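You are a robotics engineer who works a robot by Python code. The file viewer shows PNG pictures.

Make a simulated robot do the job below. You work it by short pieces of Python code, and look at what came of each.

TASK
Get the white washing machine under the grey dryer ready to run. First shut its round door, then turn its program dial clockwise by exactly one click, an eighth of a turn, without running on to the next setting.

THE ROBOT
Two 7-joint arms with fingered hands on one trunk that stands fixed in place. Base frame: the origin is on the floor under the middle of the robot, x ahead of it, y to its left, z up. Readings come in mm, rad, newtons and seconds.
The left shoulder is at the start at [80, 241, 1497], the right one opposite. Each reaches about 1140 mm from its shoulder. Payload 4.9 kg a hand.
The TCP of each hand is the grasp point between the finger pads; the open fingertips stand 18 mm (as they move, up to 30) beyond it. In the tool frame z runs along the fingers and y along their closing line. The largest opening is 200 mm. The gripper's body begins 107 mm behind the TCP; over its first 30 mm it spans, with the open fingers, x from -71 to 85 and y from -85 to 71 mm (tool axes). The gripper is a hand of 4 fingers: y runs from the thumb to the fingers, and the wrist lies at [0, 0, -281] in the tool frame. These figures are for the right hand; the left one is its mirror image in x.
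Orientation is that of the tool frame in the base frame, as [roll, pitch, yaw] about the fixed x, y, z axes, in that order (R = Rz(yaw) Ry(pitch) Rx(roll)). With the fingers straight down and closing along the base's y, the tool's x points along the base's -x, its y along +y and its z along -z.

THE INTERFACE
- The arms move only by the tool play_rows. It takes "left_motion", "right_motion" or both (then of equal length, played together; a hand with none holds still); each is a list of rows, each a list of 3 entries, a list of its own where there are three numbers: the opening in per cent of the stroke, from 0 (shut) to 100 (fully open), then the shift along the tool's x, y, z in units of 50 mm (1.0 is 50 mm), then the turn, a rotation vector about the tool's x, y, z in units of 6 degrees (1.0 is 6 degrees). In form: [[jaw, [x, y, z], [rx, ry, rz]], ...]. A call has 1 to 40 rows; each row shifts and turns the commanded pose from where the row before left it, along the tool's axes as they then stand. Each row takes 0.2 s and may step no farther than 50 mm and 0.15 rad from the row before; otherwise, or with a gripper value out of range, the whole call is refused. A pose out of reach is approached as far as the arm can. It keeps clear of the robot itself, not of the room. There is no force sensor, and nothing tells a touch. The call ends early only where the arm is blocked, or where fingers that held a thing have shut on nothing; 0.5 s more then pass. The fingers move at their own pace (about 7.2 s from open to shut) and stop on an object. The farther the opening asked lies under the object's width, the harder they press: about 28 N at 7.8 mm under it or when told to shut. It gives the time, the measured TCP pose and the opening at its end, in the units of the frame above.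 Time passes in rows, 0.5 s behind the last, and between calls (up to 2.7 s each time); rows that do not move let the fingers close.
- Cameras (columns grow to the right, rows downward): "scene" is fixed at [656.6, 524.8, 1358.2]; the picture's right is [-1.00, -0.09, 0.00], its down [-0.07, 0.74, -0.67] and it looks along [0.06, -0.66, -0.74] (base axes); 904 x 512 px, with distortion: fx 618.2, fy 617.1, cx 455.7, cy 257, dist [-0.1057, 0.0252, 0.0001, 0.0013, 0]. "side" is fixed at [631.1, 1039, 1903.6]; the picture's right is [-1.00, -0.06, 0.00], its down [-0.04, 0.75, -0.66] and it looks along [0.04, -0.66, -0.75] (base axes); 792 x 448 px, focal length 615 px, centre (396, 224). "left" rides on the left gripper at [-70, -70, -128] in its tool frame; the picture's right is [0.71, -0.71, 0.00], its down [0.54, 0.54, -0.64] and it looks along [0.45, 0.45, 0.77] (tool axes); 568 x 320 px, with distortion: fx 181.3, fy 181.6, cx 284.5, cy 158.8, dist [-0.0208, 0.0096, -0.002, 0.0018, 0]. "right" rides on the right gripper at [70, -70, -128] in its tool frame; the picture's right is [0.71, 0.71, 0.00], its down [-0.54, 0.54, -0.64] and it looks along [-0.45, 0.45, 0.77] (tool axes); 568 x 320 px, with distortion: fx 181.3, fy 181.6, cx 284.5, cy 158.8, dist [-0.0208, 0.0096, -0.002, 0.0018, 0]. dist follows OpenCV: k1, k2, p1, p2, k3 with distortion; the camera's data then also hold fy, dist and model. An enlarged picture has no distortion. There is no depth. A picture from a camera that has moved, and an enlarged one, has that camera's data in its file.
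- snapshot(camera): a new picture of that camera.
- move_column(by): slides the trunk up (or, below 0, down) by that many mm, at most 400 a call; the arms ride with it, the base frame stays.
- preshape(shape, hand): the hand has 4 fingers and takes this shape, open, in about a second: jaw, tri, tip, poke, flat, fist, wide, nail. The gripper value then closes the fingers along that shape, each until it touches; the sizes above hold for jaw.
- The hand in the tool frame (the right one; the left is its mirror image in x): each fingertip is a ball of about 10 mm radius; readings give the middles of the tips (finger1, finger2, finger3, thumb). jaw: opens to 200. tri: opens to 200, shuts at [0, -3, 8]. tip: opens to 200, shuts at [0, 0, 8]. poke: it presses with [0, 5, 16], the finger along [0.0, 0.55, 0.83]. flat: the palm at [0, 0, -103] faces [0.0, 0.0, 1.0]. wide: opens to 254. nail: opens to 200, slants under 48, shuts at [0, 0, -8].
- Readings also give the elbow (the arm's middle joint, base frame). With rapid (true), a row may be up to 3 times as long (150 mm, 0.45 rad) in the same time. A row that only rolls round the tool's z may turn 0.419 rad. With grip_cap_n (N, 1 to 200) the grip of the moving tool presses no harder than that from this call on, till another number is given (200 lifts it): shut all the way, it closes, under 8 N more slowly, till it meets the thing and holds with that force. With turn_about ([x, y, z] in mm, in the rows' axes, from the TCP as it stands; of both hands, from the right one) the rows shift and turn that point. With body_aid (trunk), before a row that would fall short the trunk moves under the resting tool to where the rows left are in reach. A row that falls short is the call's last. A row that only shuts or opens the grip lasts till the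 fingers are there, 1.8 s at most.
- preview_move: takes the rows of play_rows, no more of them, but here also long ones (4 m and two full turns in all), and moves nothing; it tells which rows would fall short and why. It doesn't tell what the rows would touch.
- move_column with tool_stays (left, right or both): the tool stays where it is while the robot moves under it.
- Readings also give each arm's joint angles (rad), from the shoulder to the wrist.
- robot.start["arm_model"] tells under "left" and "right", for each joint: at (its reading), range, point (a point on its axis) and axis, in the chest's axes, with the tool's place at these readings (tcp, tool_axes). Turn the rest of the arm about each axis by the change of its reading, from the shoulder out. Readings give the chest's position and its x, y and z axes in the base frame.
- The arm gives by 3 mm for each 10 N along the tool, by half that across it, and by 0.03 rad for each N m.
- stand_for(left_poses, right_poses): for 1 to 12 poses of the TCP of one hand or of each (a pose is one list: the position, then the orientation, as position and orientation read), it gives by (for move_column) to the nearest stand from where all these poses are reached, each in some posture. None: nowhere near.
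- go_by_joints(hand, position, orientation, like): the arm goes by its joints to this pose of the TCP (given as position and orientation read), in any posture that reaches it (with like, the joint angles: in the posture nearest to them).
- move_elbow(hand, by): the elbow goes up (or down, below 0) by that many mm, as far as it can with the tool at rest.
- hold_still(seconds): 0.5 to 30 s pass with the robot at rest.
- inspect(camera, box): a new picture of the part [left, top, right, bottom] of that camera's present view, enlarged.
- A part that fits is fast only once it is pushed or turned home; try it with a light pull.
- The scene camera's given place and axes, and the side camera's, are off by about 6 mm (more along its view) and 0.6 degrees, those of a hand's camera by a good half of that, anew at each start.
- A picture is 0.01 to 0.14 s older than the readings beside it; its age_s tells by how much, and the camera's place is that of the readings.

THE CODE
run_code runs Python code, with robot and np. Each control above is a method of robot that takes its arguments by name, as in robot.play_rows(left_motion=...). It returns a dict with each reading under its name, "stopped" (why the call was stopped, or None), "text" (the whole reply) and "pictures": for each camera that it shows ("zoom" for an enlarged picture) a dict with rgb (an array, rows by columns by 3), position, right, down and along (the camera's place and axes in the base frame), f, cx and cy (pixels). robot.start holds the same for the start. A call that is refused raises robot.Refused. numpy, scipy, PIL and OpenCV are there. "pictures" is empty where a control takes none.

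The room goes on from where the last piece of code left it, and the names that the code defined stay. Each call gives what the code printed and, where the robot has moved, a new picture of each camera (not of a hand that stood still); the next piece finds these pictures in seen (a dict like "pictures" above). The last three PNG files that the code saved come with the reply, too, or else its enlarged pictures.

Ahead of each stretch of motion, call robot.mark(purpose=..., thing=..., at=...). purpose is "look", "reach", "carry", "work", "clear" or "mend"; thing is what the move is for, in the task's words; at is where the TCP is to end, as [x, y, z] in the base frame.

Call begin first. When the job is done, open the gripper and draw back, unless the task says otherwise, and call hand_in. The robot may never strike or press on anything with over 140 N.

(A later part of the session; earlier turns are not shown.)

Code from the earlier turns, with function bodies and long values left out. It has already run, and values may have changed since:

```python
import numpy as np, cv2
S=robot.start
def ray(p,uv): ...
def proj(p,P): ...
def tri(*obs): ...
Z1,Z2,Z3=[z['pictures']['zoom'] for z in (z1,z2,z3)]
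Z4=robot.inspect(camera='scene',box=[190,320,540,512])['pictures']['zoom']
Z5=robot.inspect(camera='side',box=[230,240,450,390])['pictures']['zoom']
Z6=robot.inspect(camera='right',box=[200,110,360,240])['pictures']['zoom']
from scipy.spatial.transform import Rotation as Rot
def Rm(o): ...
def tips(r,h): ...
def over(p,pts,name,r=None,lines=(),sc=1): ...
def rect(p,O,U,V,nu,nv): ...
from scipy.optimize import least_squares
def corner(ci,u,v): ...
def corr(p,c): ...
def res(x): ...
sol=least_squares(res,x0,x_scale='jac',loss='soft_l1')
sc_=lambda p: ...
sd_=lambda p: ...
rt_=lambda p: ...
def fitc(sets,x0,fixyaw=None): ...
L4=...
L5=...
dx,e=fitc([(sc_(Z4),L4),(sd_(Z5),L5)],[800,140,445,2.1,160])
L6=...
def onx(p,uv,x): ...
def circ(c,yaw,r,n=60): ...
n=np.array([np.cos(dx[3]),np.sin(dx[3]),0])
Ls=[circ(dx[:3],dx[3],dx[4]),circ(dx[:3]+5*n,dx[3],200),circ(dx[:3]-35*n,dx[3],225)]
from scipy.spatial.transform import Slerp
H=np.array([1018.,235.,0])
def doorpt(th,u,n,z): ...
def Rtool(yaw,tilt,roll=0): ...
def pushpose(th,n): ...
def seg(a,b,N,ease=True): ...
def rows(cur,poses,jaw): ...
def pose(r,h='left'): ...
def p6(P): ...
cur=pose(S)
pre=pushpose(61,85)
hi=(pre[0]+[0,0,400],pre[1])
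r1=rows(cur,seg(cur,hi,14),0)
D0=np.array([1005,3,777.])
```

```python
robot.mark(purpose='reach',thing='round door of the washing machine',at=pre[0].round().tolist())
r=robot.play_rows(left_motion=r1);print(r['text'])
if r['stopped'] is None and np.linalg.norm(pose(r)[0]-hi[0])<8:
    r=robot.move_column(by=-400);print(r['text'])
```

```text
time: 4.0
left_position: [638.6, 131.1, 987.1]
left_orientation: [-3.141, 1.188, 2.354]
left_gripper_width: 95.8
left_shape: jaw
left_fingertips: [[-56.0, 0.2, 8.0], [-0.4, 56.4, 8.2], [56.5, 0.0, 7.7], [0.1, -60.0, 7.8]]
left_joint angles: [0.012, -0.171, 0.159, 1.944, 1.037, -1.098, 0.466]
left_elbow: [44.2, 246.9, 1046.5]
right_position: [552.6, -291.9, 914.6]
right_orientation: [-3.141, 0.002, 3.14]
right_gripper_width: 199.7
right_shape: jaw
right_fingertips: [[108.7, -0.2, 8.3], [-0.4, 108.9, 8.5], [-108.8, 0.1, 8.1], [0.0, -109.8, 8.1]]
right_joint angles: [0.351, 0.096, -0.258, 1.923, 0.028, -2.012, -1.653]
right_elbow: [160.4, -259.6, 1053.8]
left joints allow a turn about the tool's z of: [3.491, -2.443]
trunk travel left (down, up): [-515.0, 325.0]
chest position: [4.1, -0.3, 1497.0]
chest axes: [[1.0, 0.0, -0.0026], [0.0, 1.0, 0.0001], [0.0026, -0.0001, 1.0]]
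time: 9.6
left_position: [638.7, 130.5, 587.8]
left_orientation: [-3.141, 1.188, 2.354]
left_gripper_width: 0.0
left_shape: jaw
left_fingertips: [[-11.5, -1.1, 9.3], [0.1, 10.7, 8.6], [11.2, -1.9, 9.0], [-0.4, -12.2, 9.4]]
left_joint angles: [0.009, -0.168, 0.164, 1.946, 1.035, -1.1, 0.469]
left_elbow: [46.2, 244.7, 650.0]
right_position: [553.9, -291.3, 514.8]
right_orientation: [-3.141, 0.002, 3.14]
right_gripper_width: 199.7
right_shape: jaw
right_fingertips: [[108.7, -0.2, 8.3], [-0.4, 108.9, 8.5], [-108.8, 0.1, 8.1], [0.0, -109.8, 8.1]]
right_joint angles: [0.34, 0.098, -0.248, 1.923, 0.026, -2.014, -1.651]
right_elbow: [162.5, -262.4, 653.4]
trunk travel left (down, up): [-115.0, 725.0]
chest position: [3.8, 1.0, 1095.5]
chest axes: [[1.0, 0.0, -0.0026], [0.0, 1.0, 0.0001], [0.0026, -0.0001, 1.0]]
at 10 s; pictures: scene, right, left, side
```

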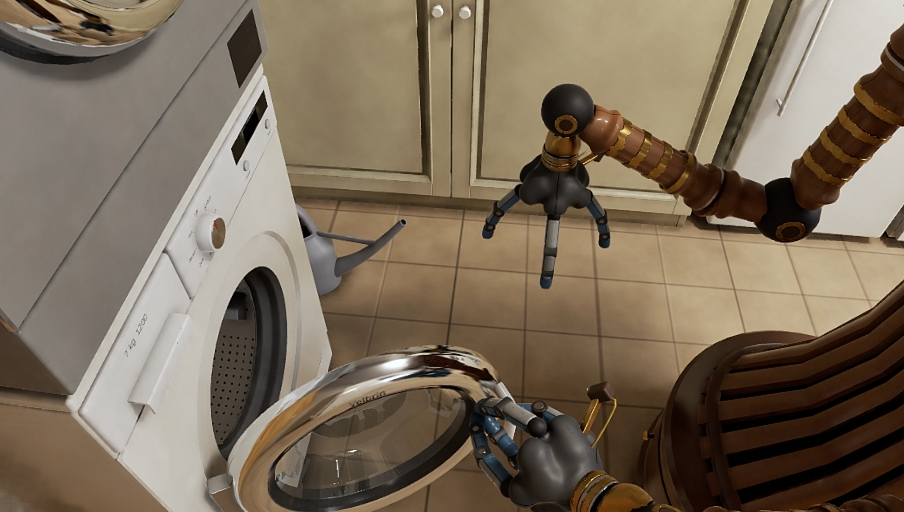

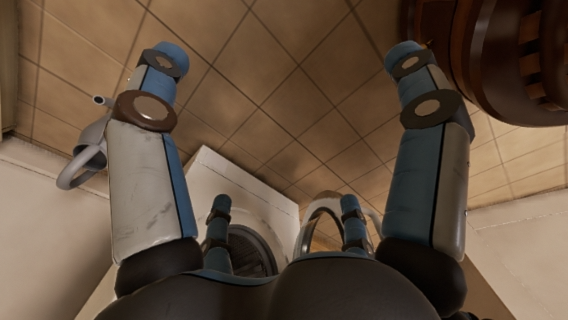

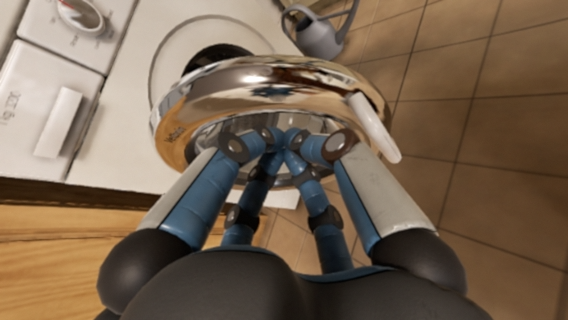

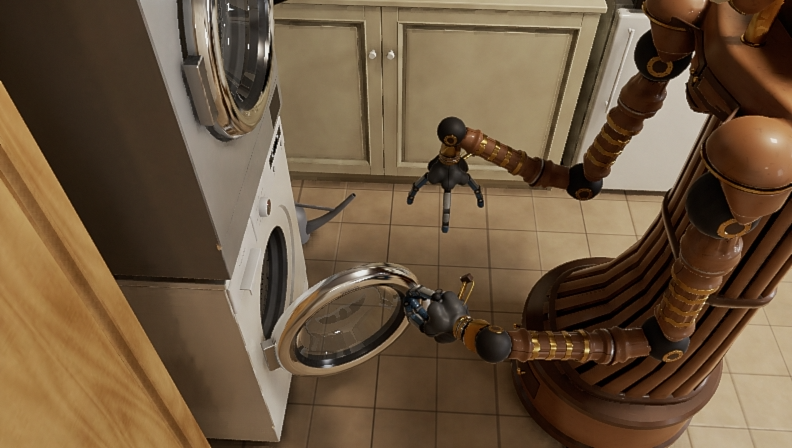

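```python
P1=dict(seen);R1=r
def doorlines(th):
    y=np.radians(180-th)
    return [circ(doorpt(th,240,22,445),y,172),circ(doorpt(th,240,27,445),y,197),circ(doorpt(th,240,0,445),y,227),[doorpt(th,444,57,387),doorpt(th,444,57,502)]]
Za=robot.inspect(camera='left',box=[130,30,430,200])['pictures']['zoom']
over(Za,[doorpt(61,379,27,584),[813.4,157.3,634.4],[777.1,127.2,622.2]],'a.png',lines=doorlines(61),sc=2)
Zb=robot.inspect(camera='left',box=[30,0,140,62])['pictures']['zoom']
over(Zb,sol.x[22:].reshape(-1,3)[:5],'b.png',sc=2)
```

```text
at 10 s; pictures: a.png, b.png
```

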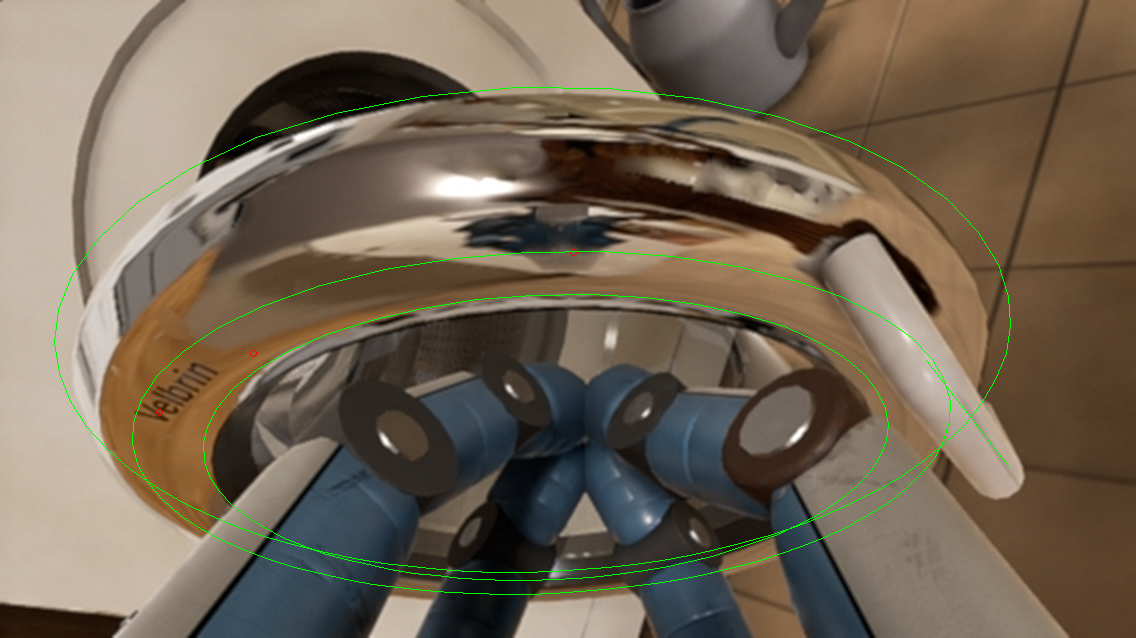

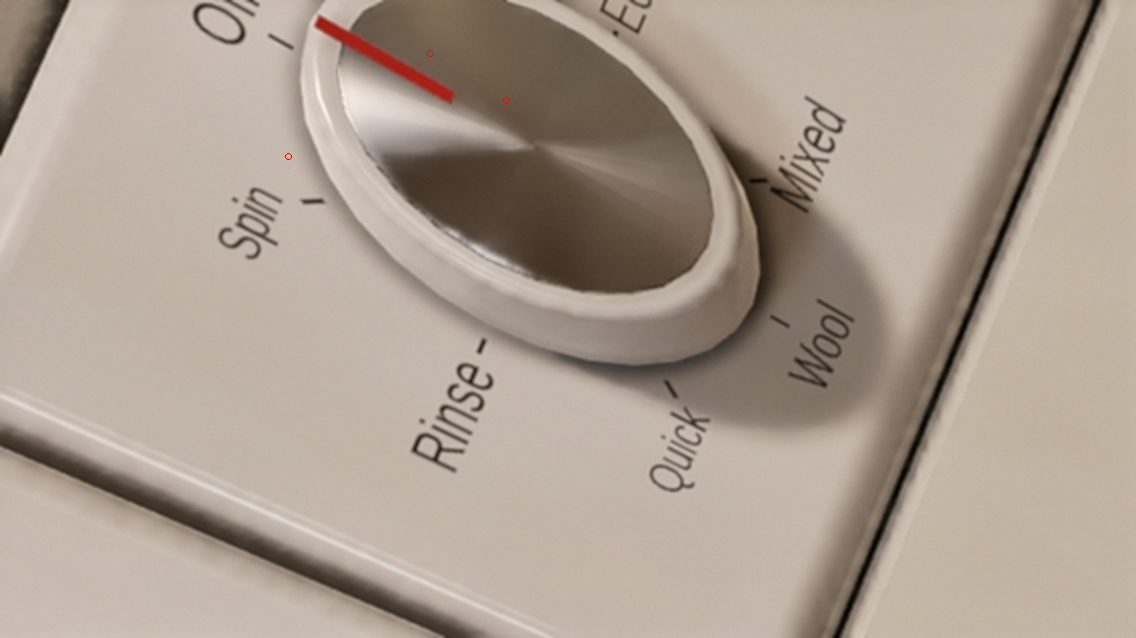

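```python
cur=pre
ths=61-np.cumsum([1.5,2,2.5]+[3]*13+[2.7,2.4,2.1,1.8,1.5,1.2,0.8,0.5])
print(ths[-1])
path=[pushpose(61,n) for n in (78,68,58,49,40)]+[pushpose(t,40) for t in ths]
robot.mark(purpose='work',thing='round door of the washing machine',at=path[-1][0].round().tolist())
r=robot.play_rows(left_motion=rows(cur,path,0));print(r['text']);cur=path[-1]
print(cur[0],pose(r)[0]-cur[0],Rot.from_matrix(cur[1].T@pose(r)[1]).as_rotvec())
```

```text
3.0
time: 16.5
left_position: [949.3, -138.8, 587.9]
left_orientation: [-3.136, 1.188, 2.871]
left_gripper_width: 6.0
left_shape: jaw
left_fingertips: [[-12.0, -0.9, 8.1], [-0.2, 10.9, 7.9], [10.4, -1.2, 8.4], [0.0, -12.7, 6.4]]
left_joint angles: [-0.513, 0.574, 0.096, 0.983, -0.438, -0.394, 1.99]
left_elbow: [326.3, 106.7, 743.3]
right_position: [553.3, -293.9, 513.7]
right_orientation: [3.14, 0.002, 3.14]
right_gripper_width: 199.7
right_shape: jaw
right_fingertips: [[108.7, -0.2, 8.3], [-0.4, 108.9, 8.5], [-108.8, 0.1, 8.1], [0.0, -109.8, 8.1]]
right_joint angles: [0.342, 0.096, -0.248, 1.927, 0.026, -2.014, -1.655]
right_elbow: [161.0, -259.4, 654.1]
left joints allow a turn about the tool's z of: [6.283, -4.189]
trunk travel left (down, up): [-115.0, 725.0]
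chest position: [3.4, -2.1, 1096.8]
chest axes: [[1.0, 0.0, -0.004], [0.0, 1.0, 0.0012], [0.004, -0.0012, 1.0]]
[ 951.0726 -139.4019  586.9969] [-1.7726  0.6019  0.9031] [ 0.0053 -0.0012 -0.0001]
at 17 s; pictures: scene, left, side
```

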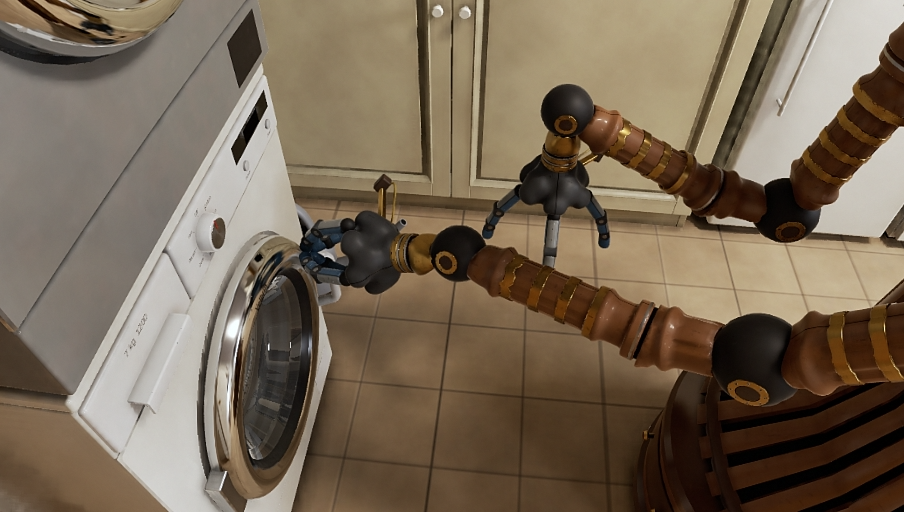

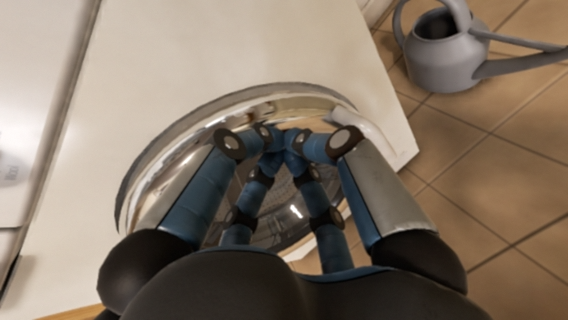

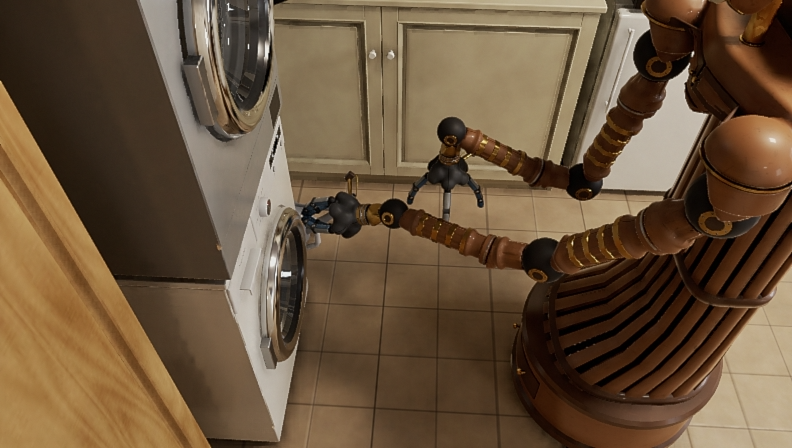

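```python
def doorpics():
    a=robot.inspect(camera='side',box=[250,190,340,270])['pictures']['zoom']
    b=robot.inspect(camera='scene',box=[190,220,350,512])['pictures']['zoom']
    c=robot.inspect(camera='right',box=[185,200,305,285])['pictures']['zoom']
    return a,b,c
DP1=doorpics()
over(sd_(DP1[0]),tips(r,'left'),'a.png',r=10,lines=doorlines(3));over(sc_(DP1[1]),[],'b.png',lines=doorlines(3));over(rt_(DP1[2]),[],'c.png',sc=2)
```

```text
at 17 s; pictures: a.png, b.png, c.png
```

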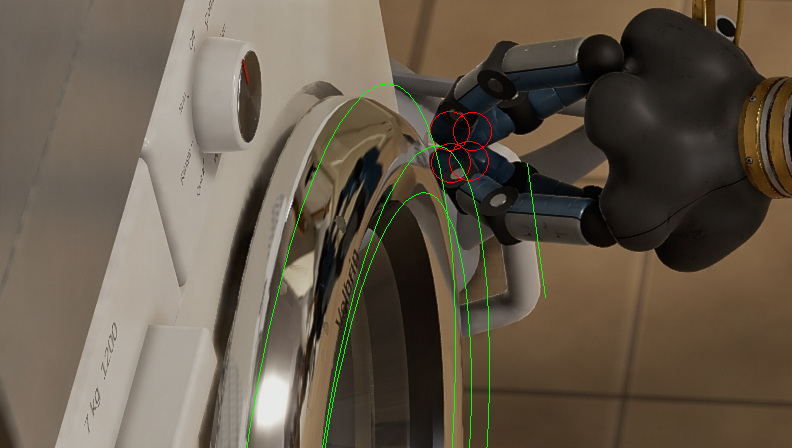

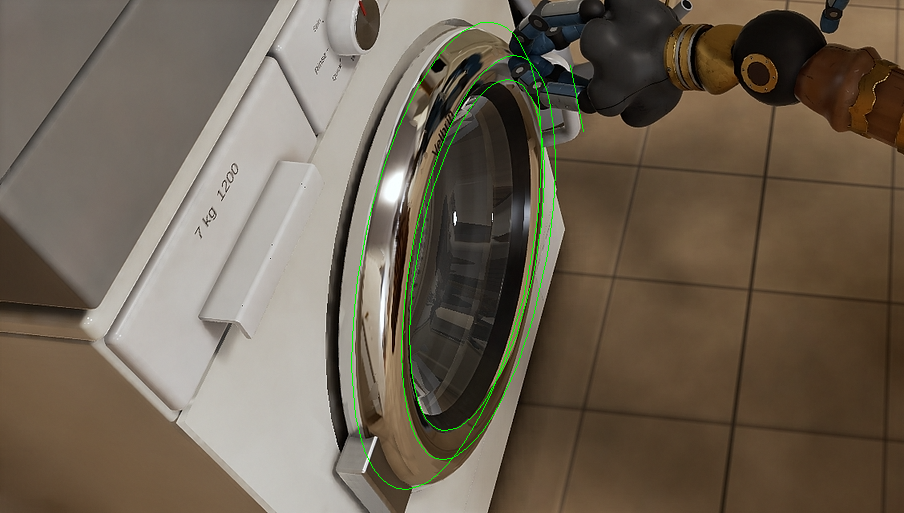

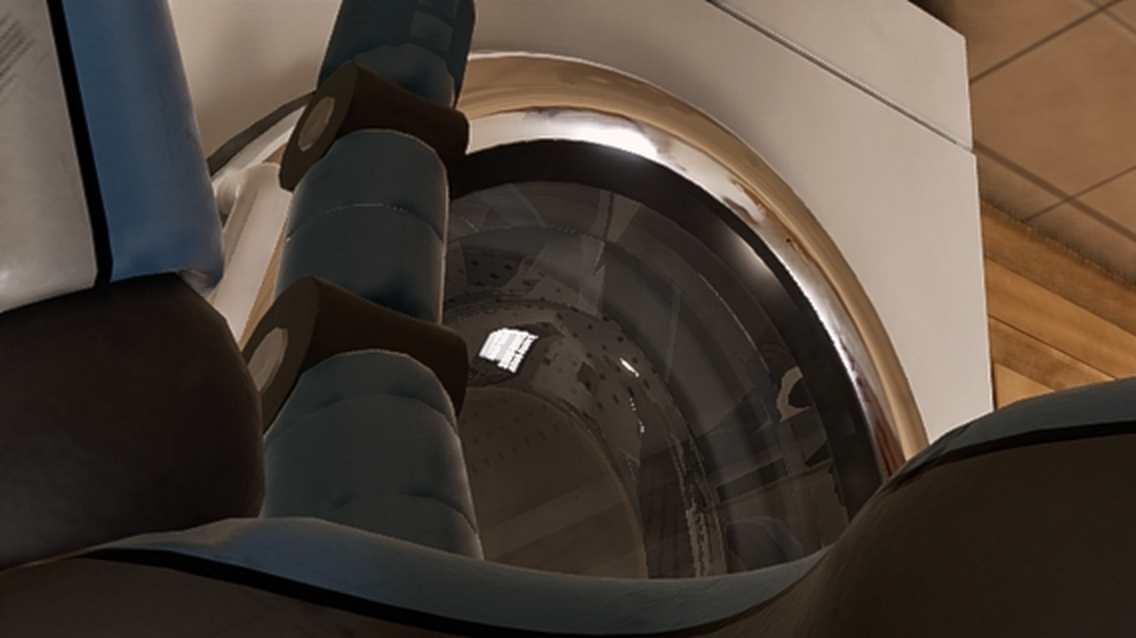

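```python
def go(path,jaw,**kw):
    global cur,r
    r=robot.play_rows(left_motion=rows(cur,path,jaw),**kw);cur=path[-1]
    print('stopped',r['stopped'],'t',r['time'],'pos',r['left_position'],'w',r['left_gripper_width'],r['left_fingertips'])
    print('lag',(pose(r)[0]-cur[0]).round(1),np.degrees(Rot.from_matrix(cur[1].T@pose(r)[1]).as_rotvec()).round(1),'q',r['left_joint angles'])
    if r['stopped']:print(r['text'])
path=[pushpose(t,40) for t in np.linspace(3,0,8)[1:]]
robot.mark(purpose='work',thing='round door of the washing machine',at=path[-1][0].round().tolist())
go(path,0)
DP2=doorpics()
over(sd_(DP2[0]),tips(r,'left'),'a.png',r=10,lines=doorlines(0)[3:]);over(sc_(DP2[1]),[],'b.png')
```

```text
stopped None t 18.4 pos [967.7, -140.4, 589.6] w 6.7 [[-11.4, -1.1, 6.7], [0.1, 10.0, 7.6], [11.4, -1.2, 8.2], [0.0, -12.7, 6.4]]
lag [-3.1  1.8  2.6] [0.2 0.2 0.1] q [-0.536, 0.634, 0.148, 0.89, -0.541, -0.37, 2.061]
at 20 s; pictures: scene, left, side, a.png, b.png
```

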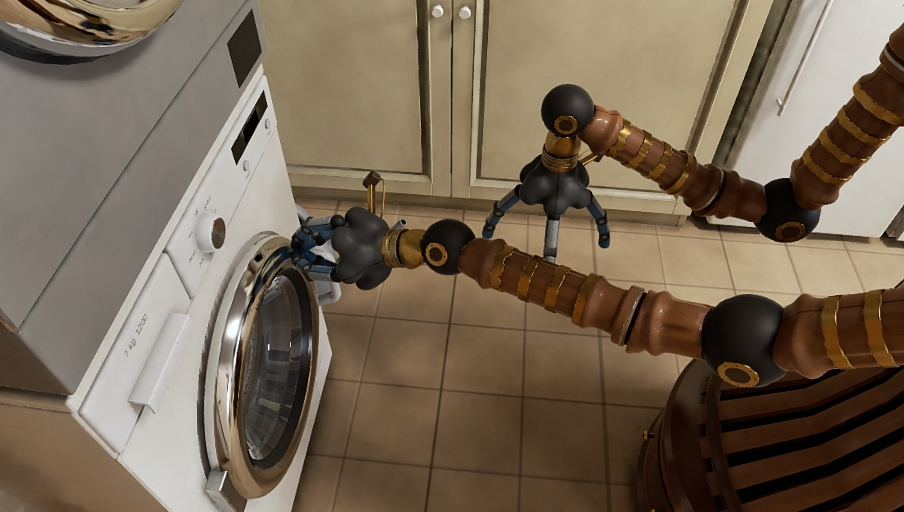

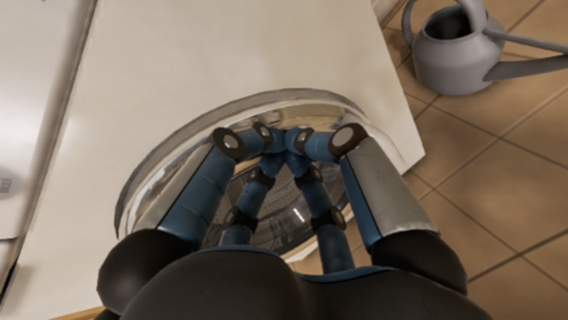

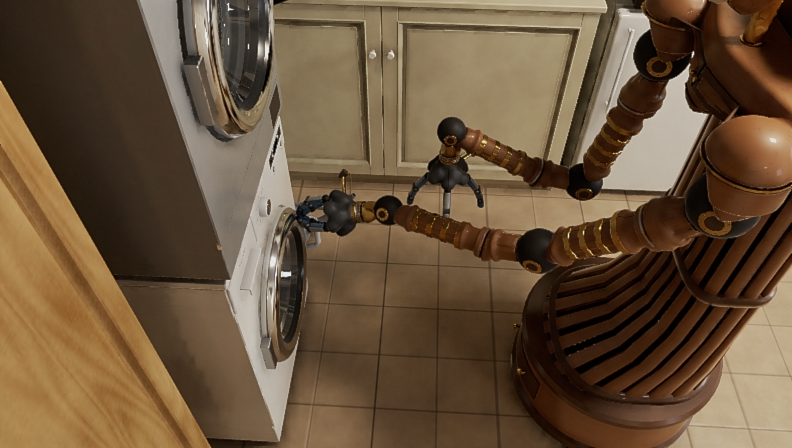

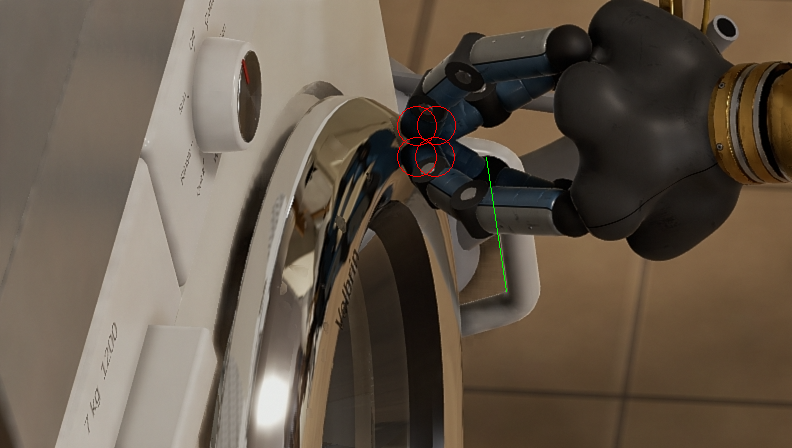

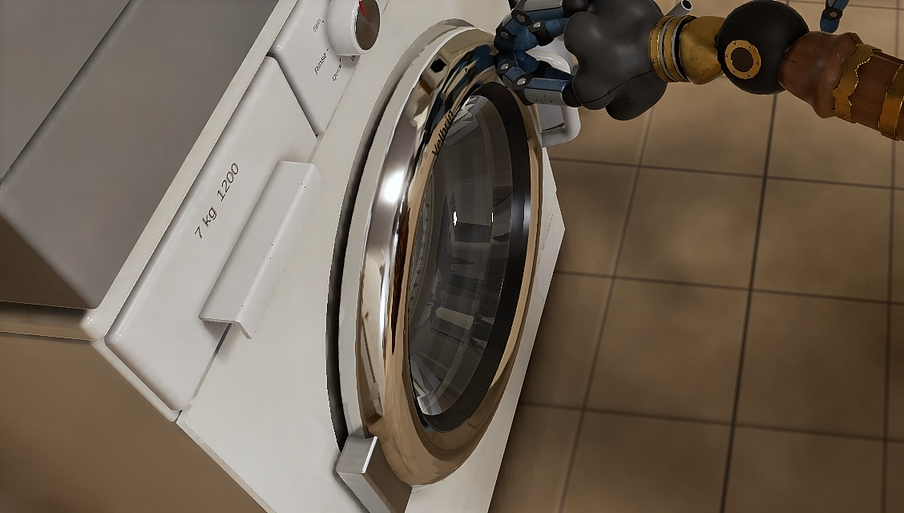

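```python
path=[pushpose(0,n) for n in np.linspace(40,29,6)[1:]]
robot.mark(purpose='work',thing='round door of the washing machine',at=path[-1][0].round().tolist())
go(path,0)
DP3=doorpics()
over(sd_(DP3[0]),tips(r,'left'),'a.png',r=10,lines=doorlines(0)[3:]);over(sc_(DP3[1]),[],'b.png')
```

```text
stopped None t 22.4 pos [970.9, -141.3, 588.6] w 11.6 [[-9.0, -3.3, 4.4], [2.9, 8.3, 4.3], [13.1, -4.1, 7.4], [0.2, -14.2, 7.2]]
lag [-10.9   0.9   1.6] [0.2 0.2 0.2] q [-0.534, 0.654, 0.155, 0.852, -0.555, -0.354, 2.068]
at 24 s; pictures: scene, left, side, a.png, b.png
```

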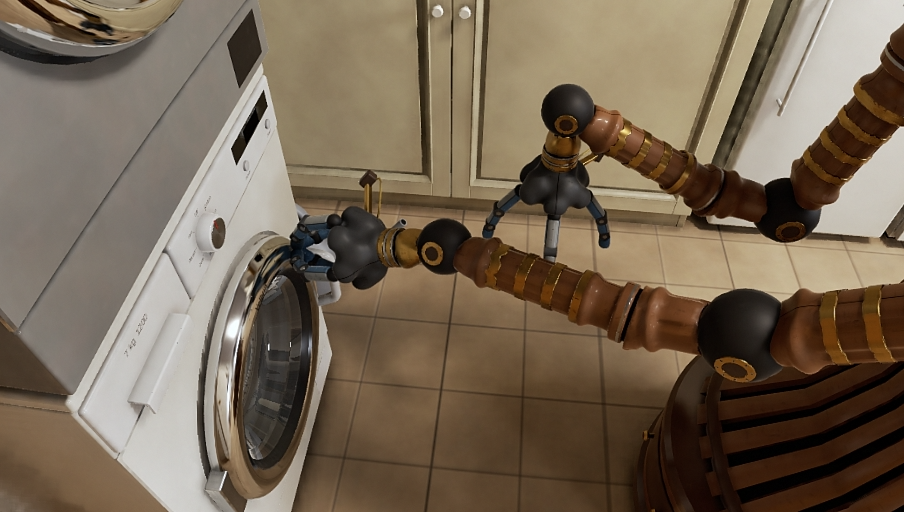

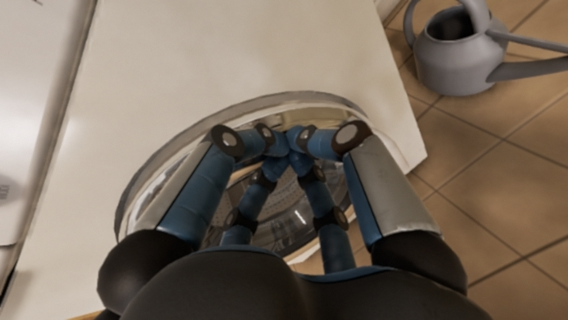

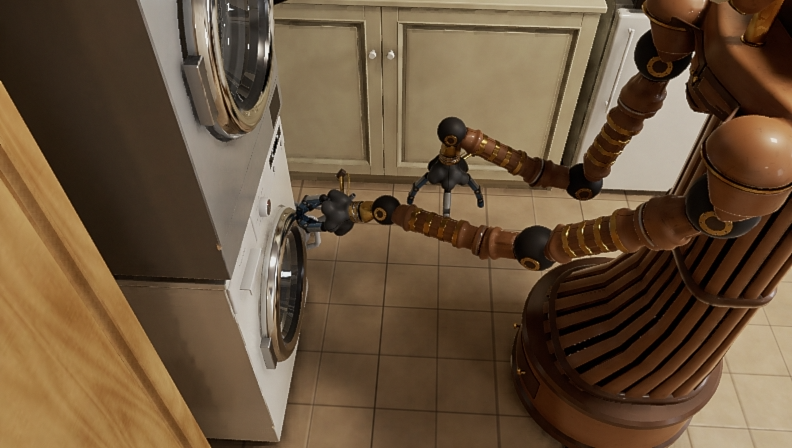

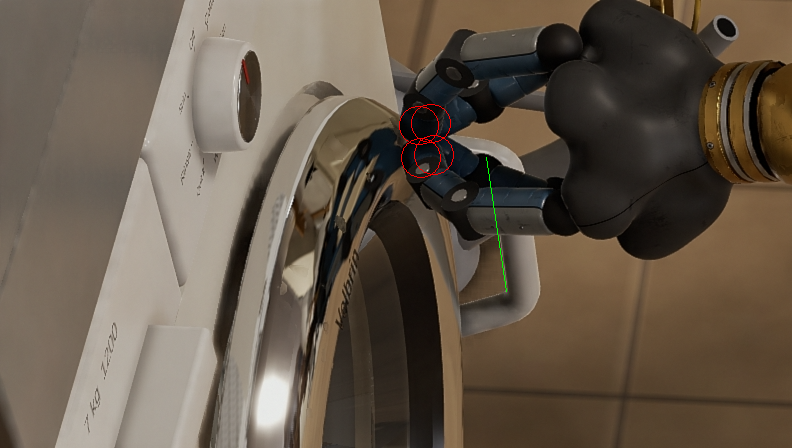

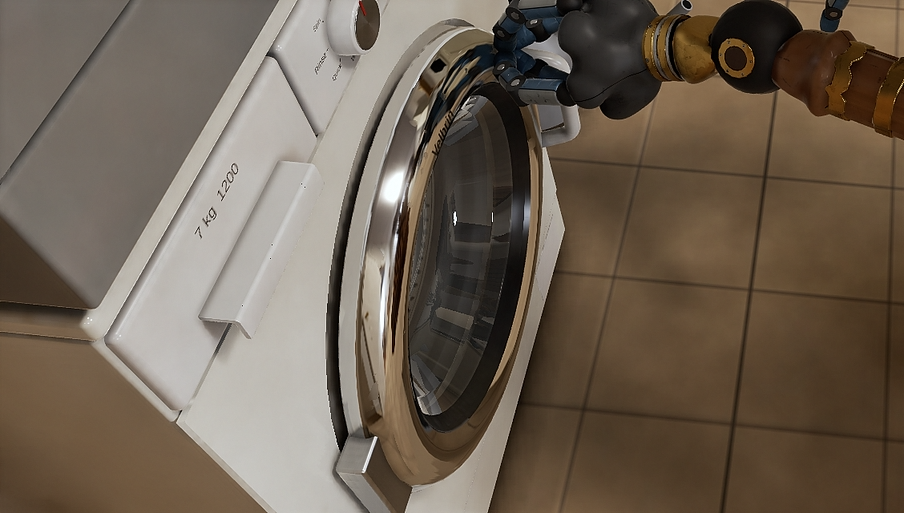

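```python
def shift(a,b,box):
    l,t,rr,bb=box
    f=lambda p:cv2.cvtColor(p['rgb'],cv2.COLOR_RGB2GRAY)[t:bb,l:rr].astype(np.float32)
    M=np.eye(2,3,dtype=np.float32)
    return cv2.findTransformECC(f(a),f(b),M,cv2.MOTION_TRANSLATION)[1][:,2]
for nm,bx in (('handle',(480,260,560,340)),('text',(330,245,365,335)),('dial',(190,30,270,160))):
    print(nm,shift(DP1[0],DP2[0],bx),shift(DP1[0],DP3[0],bx))
E1=robot.inspect(camera='side',box=[240,200,330,290])['pictures']['zoom']
E2=robot.inspect(camera='side',box=[240,285,330,375])['pictures']['zoom']
E3=robot.inspect(camera='side',box=[170,0,290,150])['pictures']['zoom']
over(E1,[],'a.png',sc=2);over(E2,[],'b.png',sc=2);over(E3,[],'c.png',sc=2)
```

```text
handle [-0.0436 -0.1278] [-0.0414 -0.17  ]
text [ 0.0607 -0.4414] [-0.0348 -0.2903]
dial [ 0.0521 -0.0137] [ 0.0494 -0.0474]
at 27 s; pictures: a.png, b.png, c.png
```

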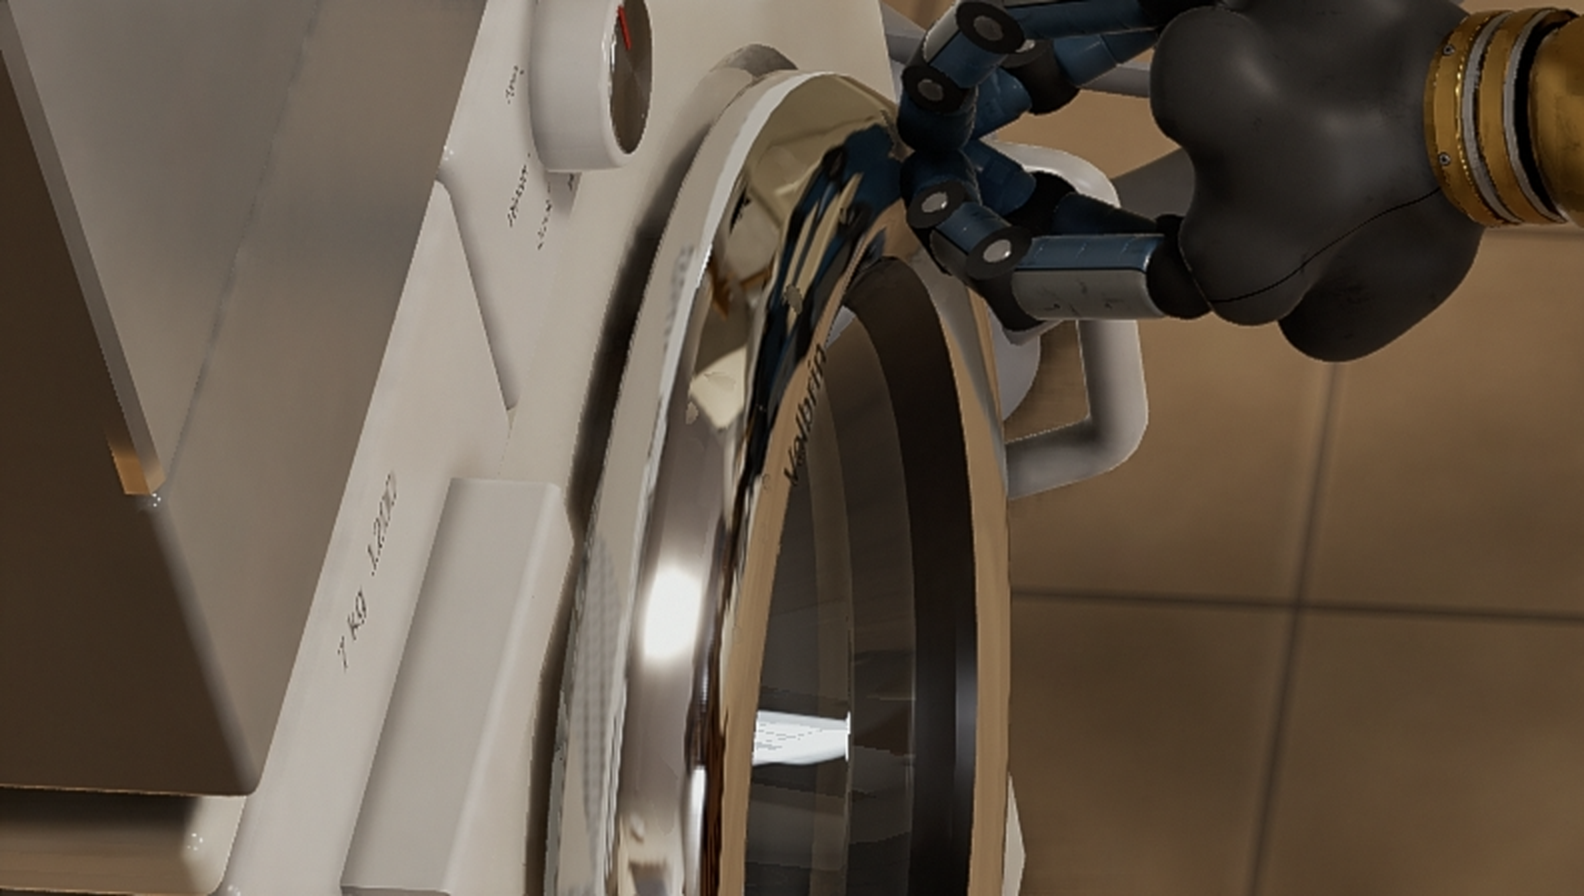

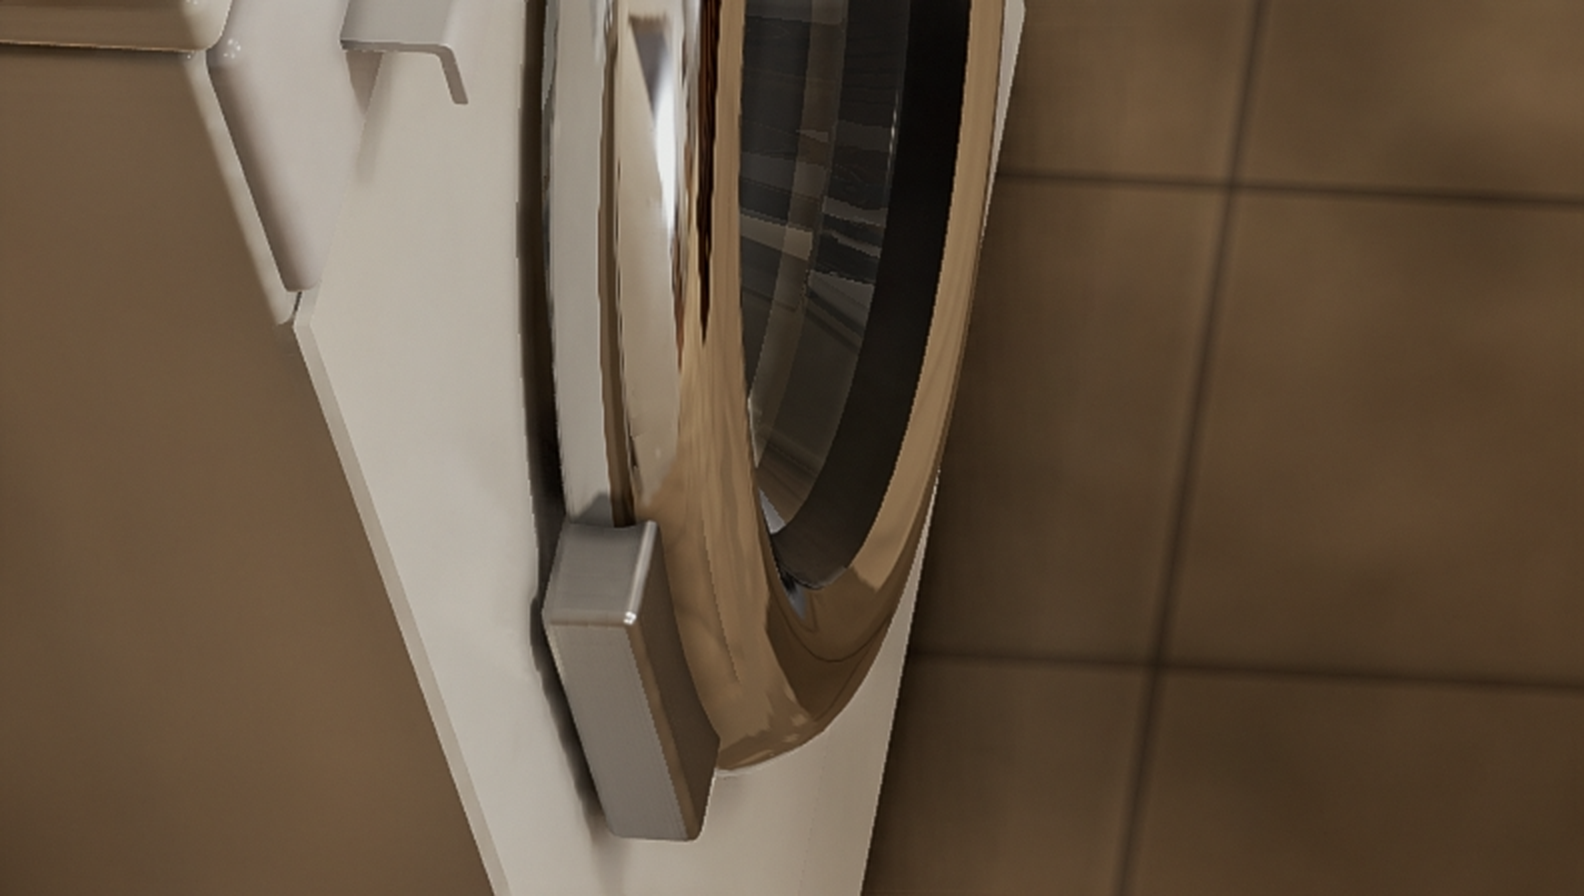

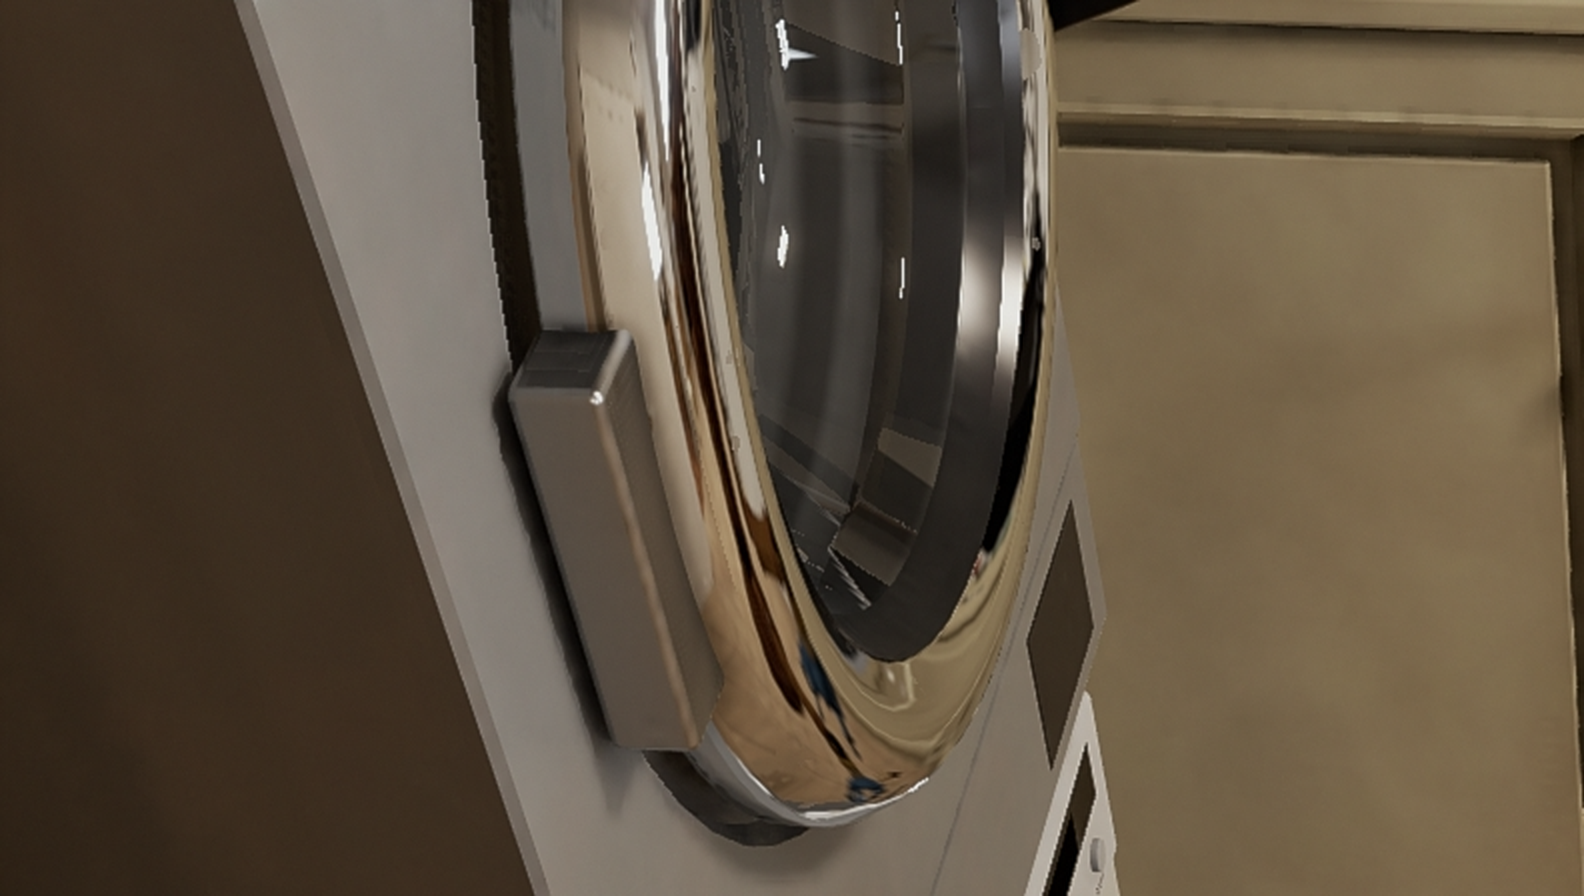

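```python
def fit1(sets,x0):
    def rr(x):
        c=np.array([x[0],x[1],445]);o_=[]
        for p,L in sets:
            Q=proj(p,circ(c,x[2],x[3],3000))
            for uv in L:
                uv=np.array(uv)/2;i=min(np.argmin(np.linalg.norm(Q-uv,axis=1)),2998);t=Q[i+1]-Q[i];t/=np.linalg.norm(t);d=uv-Q[i];o_.append(t[0]*d[1]-t[1]*d[0])
        return np.array(o_)
    s=least_squares(rr,x0,loss='soft_l1',x_scale=[1,1,.005,1]);print(s.x.round(1),'open deg',180-np.degrees(s.x[2]),np.sqrt(np.mean(s.fun**2)))
e1,e2=sd_(E1),sd_(E2)
fit1([(e1,[(800,70),(775,71),(745,87),(715,125),(682,190),(650,280),(622,390),(596,500),(575,620),(560,740),(550,880)]),(e2,[(543,60),(547,200),(556,380),(565,500)])],[1025,0,np.pi,220])
fit1([(e1,[(785,55),(760,45),(730,55),(700,85),(665,150),(630,240),(600,340),(572,470),(545,640),(530,800)]),(e2,[(520,100),(518,250),(527,440),(541,560)])],[1030,0,np.pi,226])
fit1([(e1,[(890,258),(925,290),(950,370),(968,500),(975,650),(972,850),(860,280),(830,350),(795,500),(765,680),(748,850)]),(e2,[(740,100),(742,300),(755,470),(780,570),(810,588),(850,565),(900,450),(935,300),(958,130)])],[990,0,np.pi,170])
```

```text
[1028.3  -12.7    3.1  214.4] open deg 1.379723189497895 1.0938506799952168
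[1032.1   -1.4    3.1  229. ] open deg 0.3825047901101186 0.31528330586532144
[990.    2.2   3.1 170.4] open deg -0.25224679577115694 2.2516012814000916
at 27 s; pictures: none, as the robot has not moved
```

```python
def cyl(p,uv,rad,yc=-1.4,zc=445):
    o,d=ray(p,np.array(uv)/2);a=d[1:]@d[1:];m=o[1:]-[yc,zc];b=m@d[1:];D=b*b-a*(m@m-rad**2)
    if D<0:return None
    X=o+d*(-b-np.sqrt(D))/a;return (round(X[0],1),round(X[1]))
for rad in (219,221,223):
    print(rad,[cyl(e1,uv,rad) for uv in [(745,87),(715,125),(682,190),(650,280),(622,390),(596,500),(575,620),(560,740)]]+[cyl(e2,uv,rad) for uv in [(543,60),(547,200),(556,380),(565,500)]])
print([cyl(e1,uv,229) for uv in [(730,55),(700,85),(665,150),(630,240),(600,340),(572,470),(545,640),(530,800)]]+[cyl(e2,uv,229) for uv in [(520,100),(518,250),(527,440),(541,560)]])
yw=np.radians(180-0.2)
Ls=[circ([1032.5,-1.4,445],yw,229,200),circ([1026,-1.4,445],yw,221,200),circ([990,-1.4,445],yw,170,200)]
over(e1,[],'a.png',lines=Ls,sc=2);over(e2,[],'b.png',lines=Ls,sc=2)
E4=robot.inspect(camera='left',box=[100,70,440,260])['pictures']['zoom'];over(E4,[],'c.png',sc=2)
```

```text
219 [(np.float64(1028.2), -140), (np.float64(1026.6), -103), (np.float64(1026.4), -64), (np.float64(1026.5), -25), (np.float64(1026.4), 14), (np.float64(1027.6), 48), (np.float64(1028.4), 80), (np.float64(1028.8), 108), (np.float64(1030.3), 143), (np.float64(1028.4), 168), (np.float64(1027.5), 196), (np.float64(1028.3), 209)]
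221 [(np.float64(1025.7), -132), (np.float64(1025.4), -99), (np.float64(1025.6), -62), (np.float64(1025.8), -23), (np.float64(1025.8), 16), (np.float64(1027.0), 49), (np.float64(1027.8), 81), (np.float64(1028.3), 109), (np.float64(1029.8), 144), (np.float64(1027.9), 169), (np.float64(1027.0), 197), (np.float64(1027.6), 211)]
223 [(np.float64(1023.6), -126), (np.float64(1024.2), -96), (np.float64(1024.7), -60), (np.float64(1025.1), -21), (np.float64(1025.2), 17), (np.float64(1026.5), 51), (np.float64(1027.3), 82), (np.float64(1027.8), 111), (np.float64(1029.3), 145), (np.float64(1027.4), 171), (np.float64(1026.4), 198), (np.float64(1027.0), 212)]
[(np.float64(1031.3), -142), (np.float64(1031.6), -112), (np.float64(1031.2), -71), (np.float64(1031.6), -31), (np.float64(1032.3), 6), (np.float64(1032.5), 47), (np.float64(1032.9), 91), (np.float64(1032.8), 127), (np.float64(1033.3), 156), (np.float64(1033.4), 183), (np.float64(1033.4), 210), (np.float64(1033.6), 222)]
at 29 s; pictures: a.png, b.png, c.png
```

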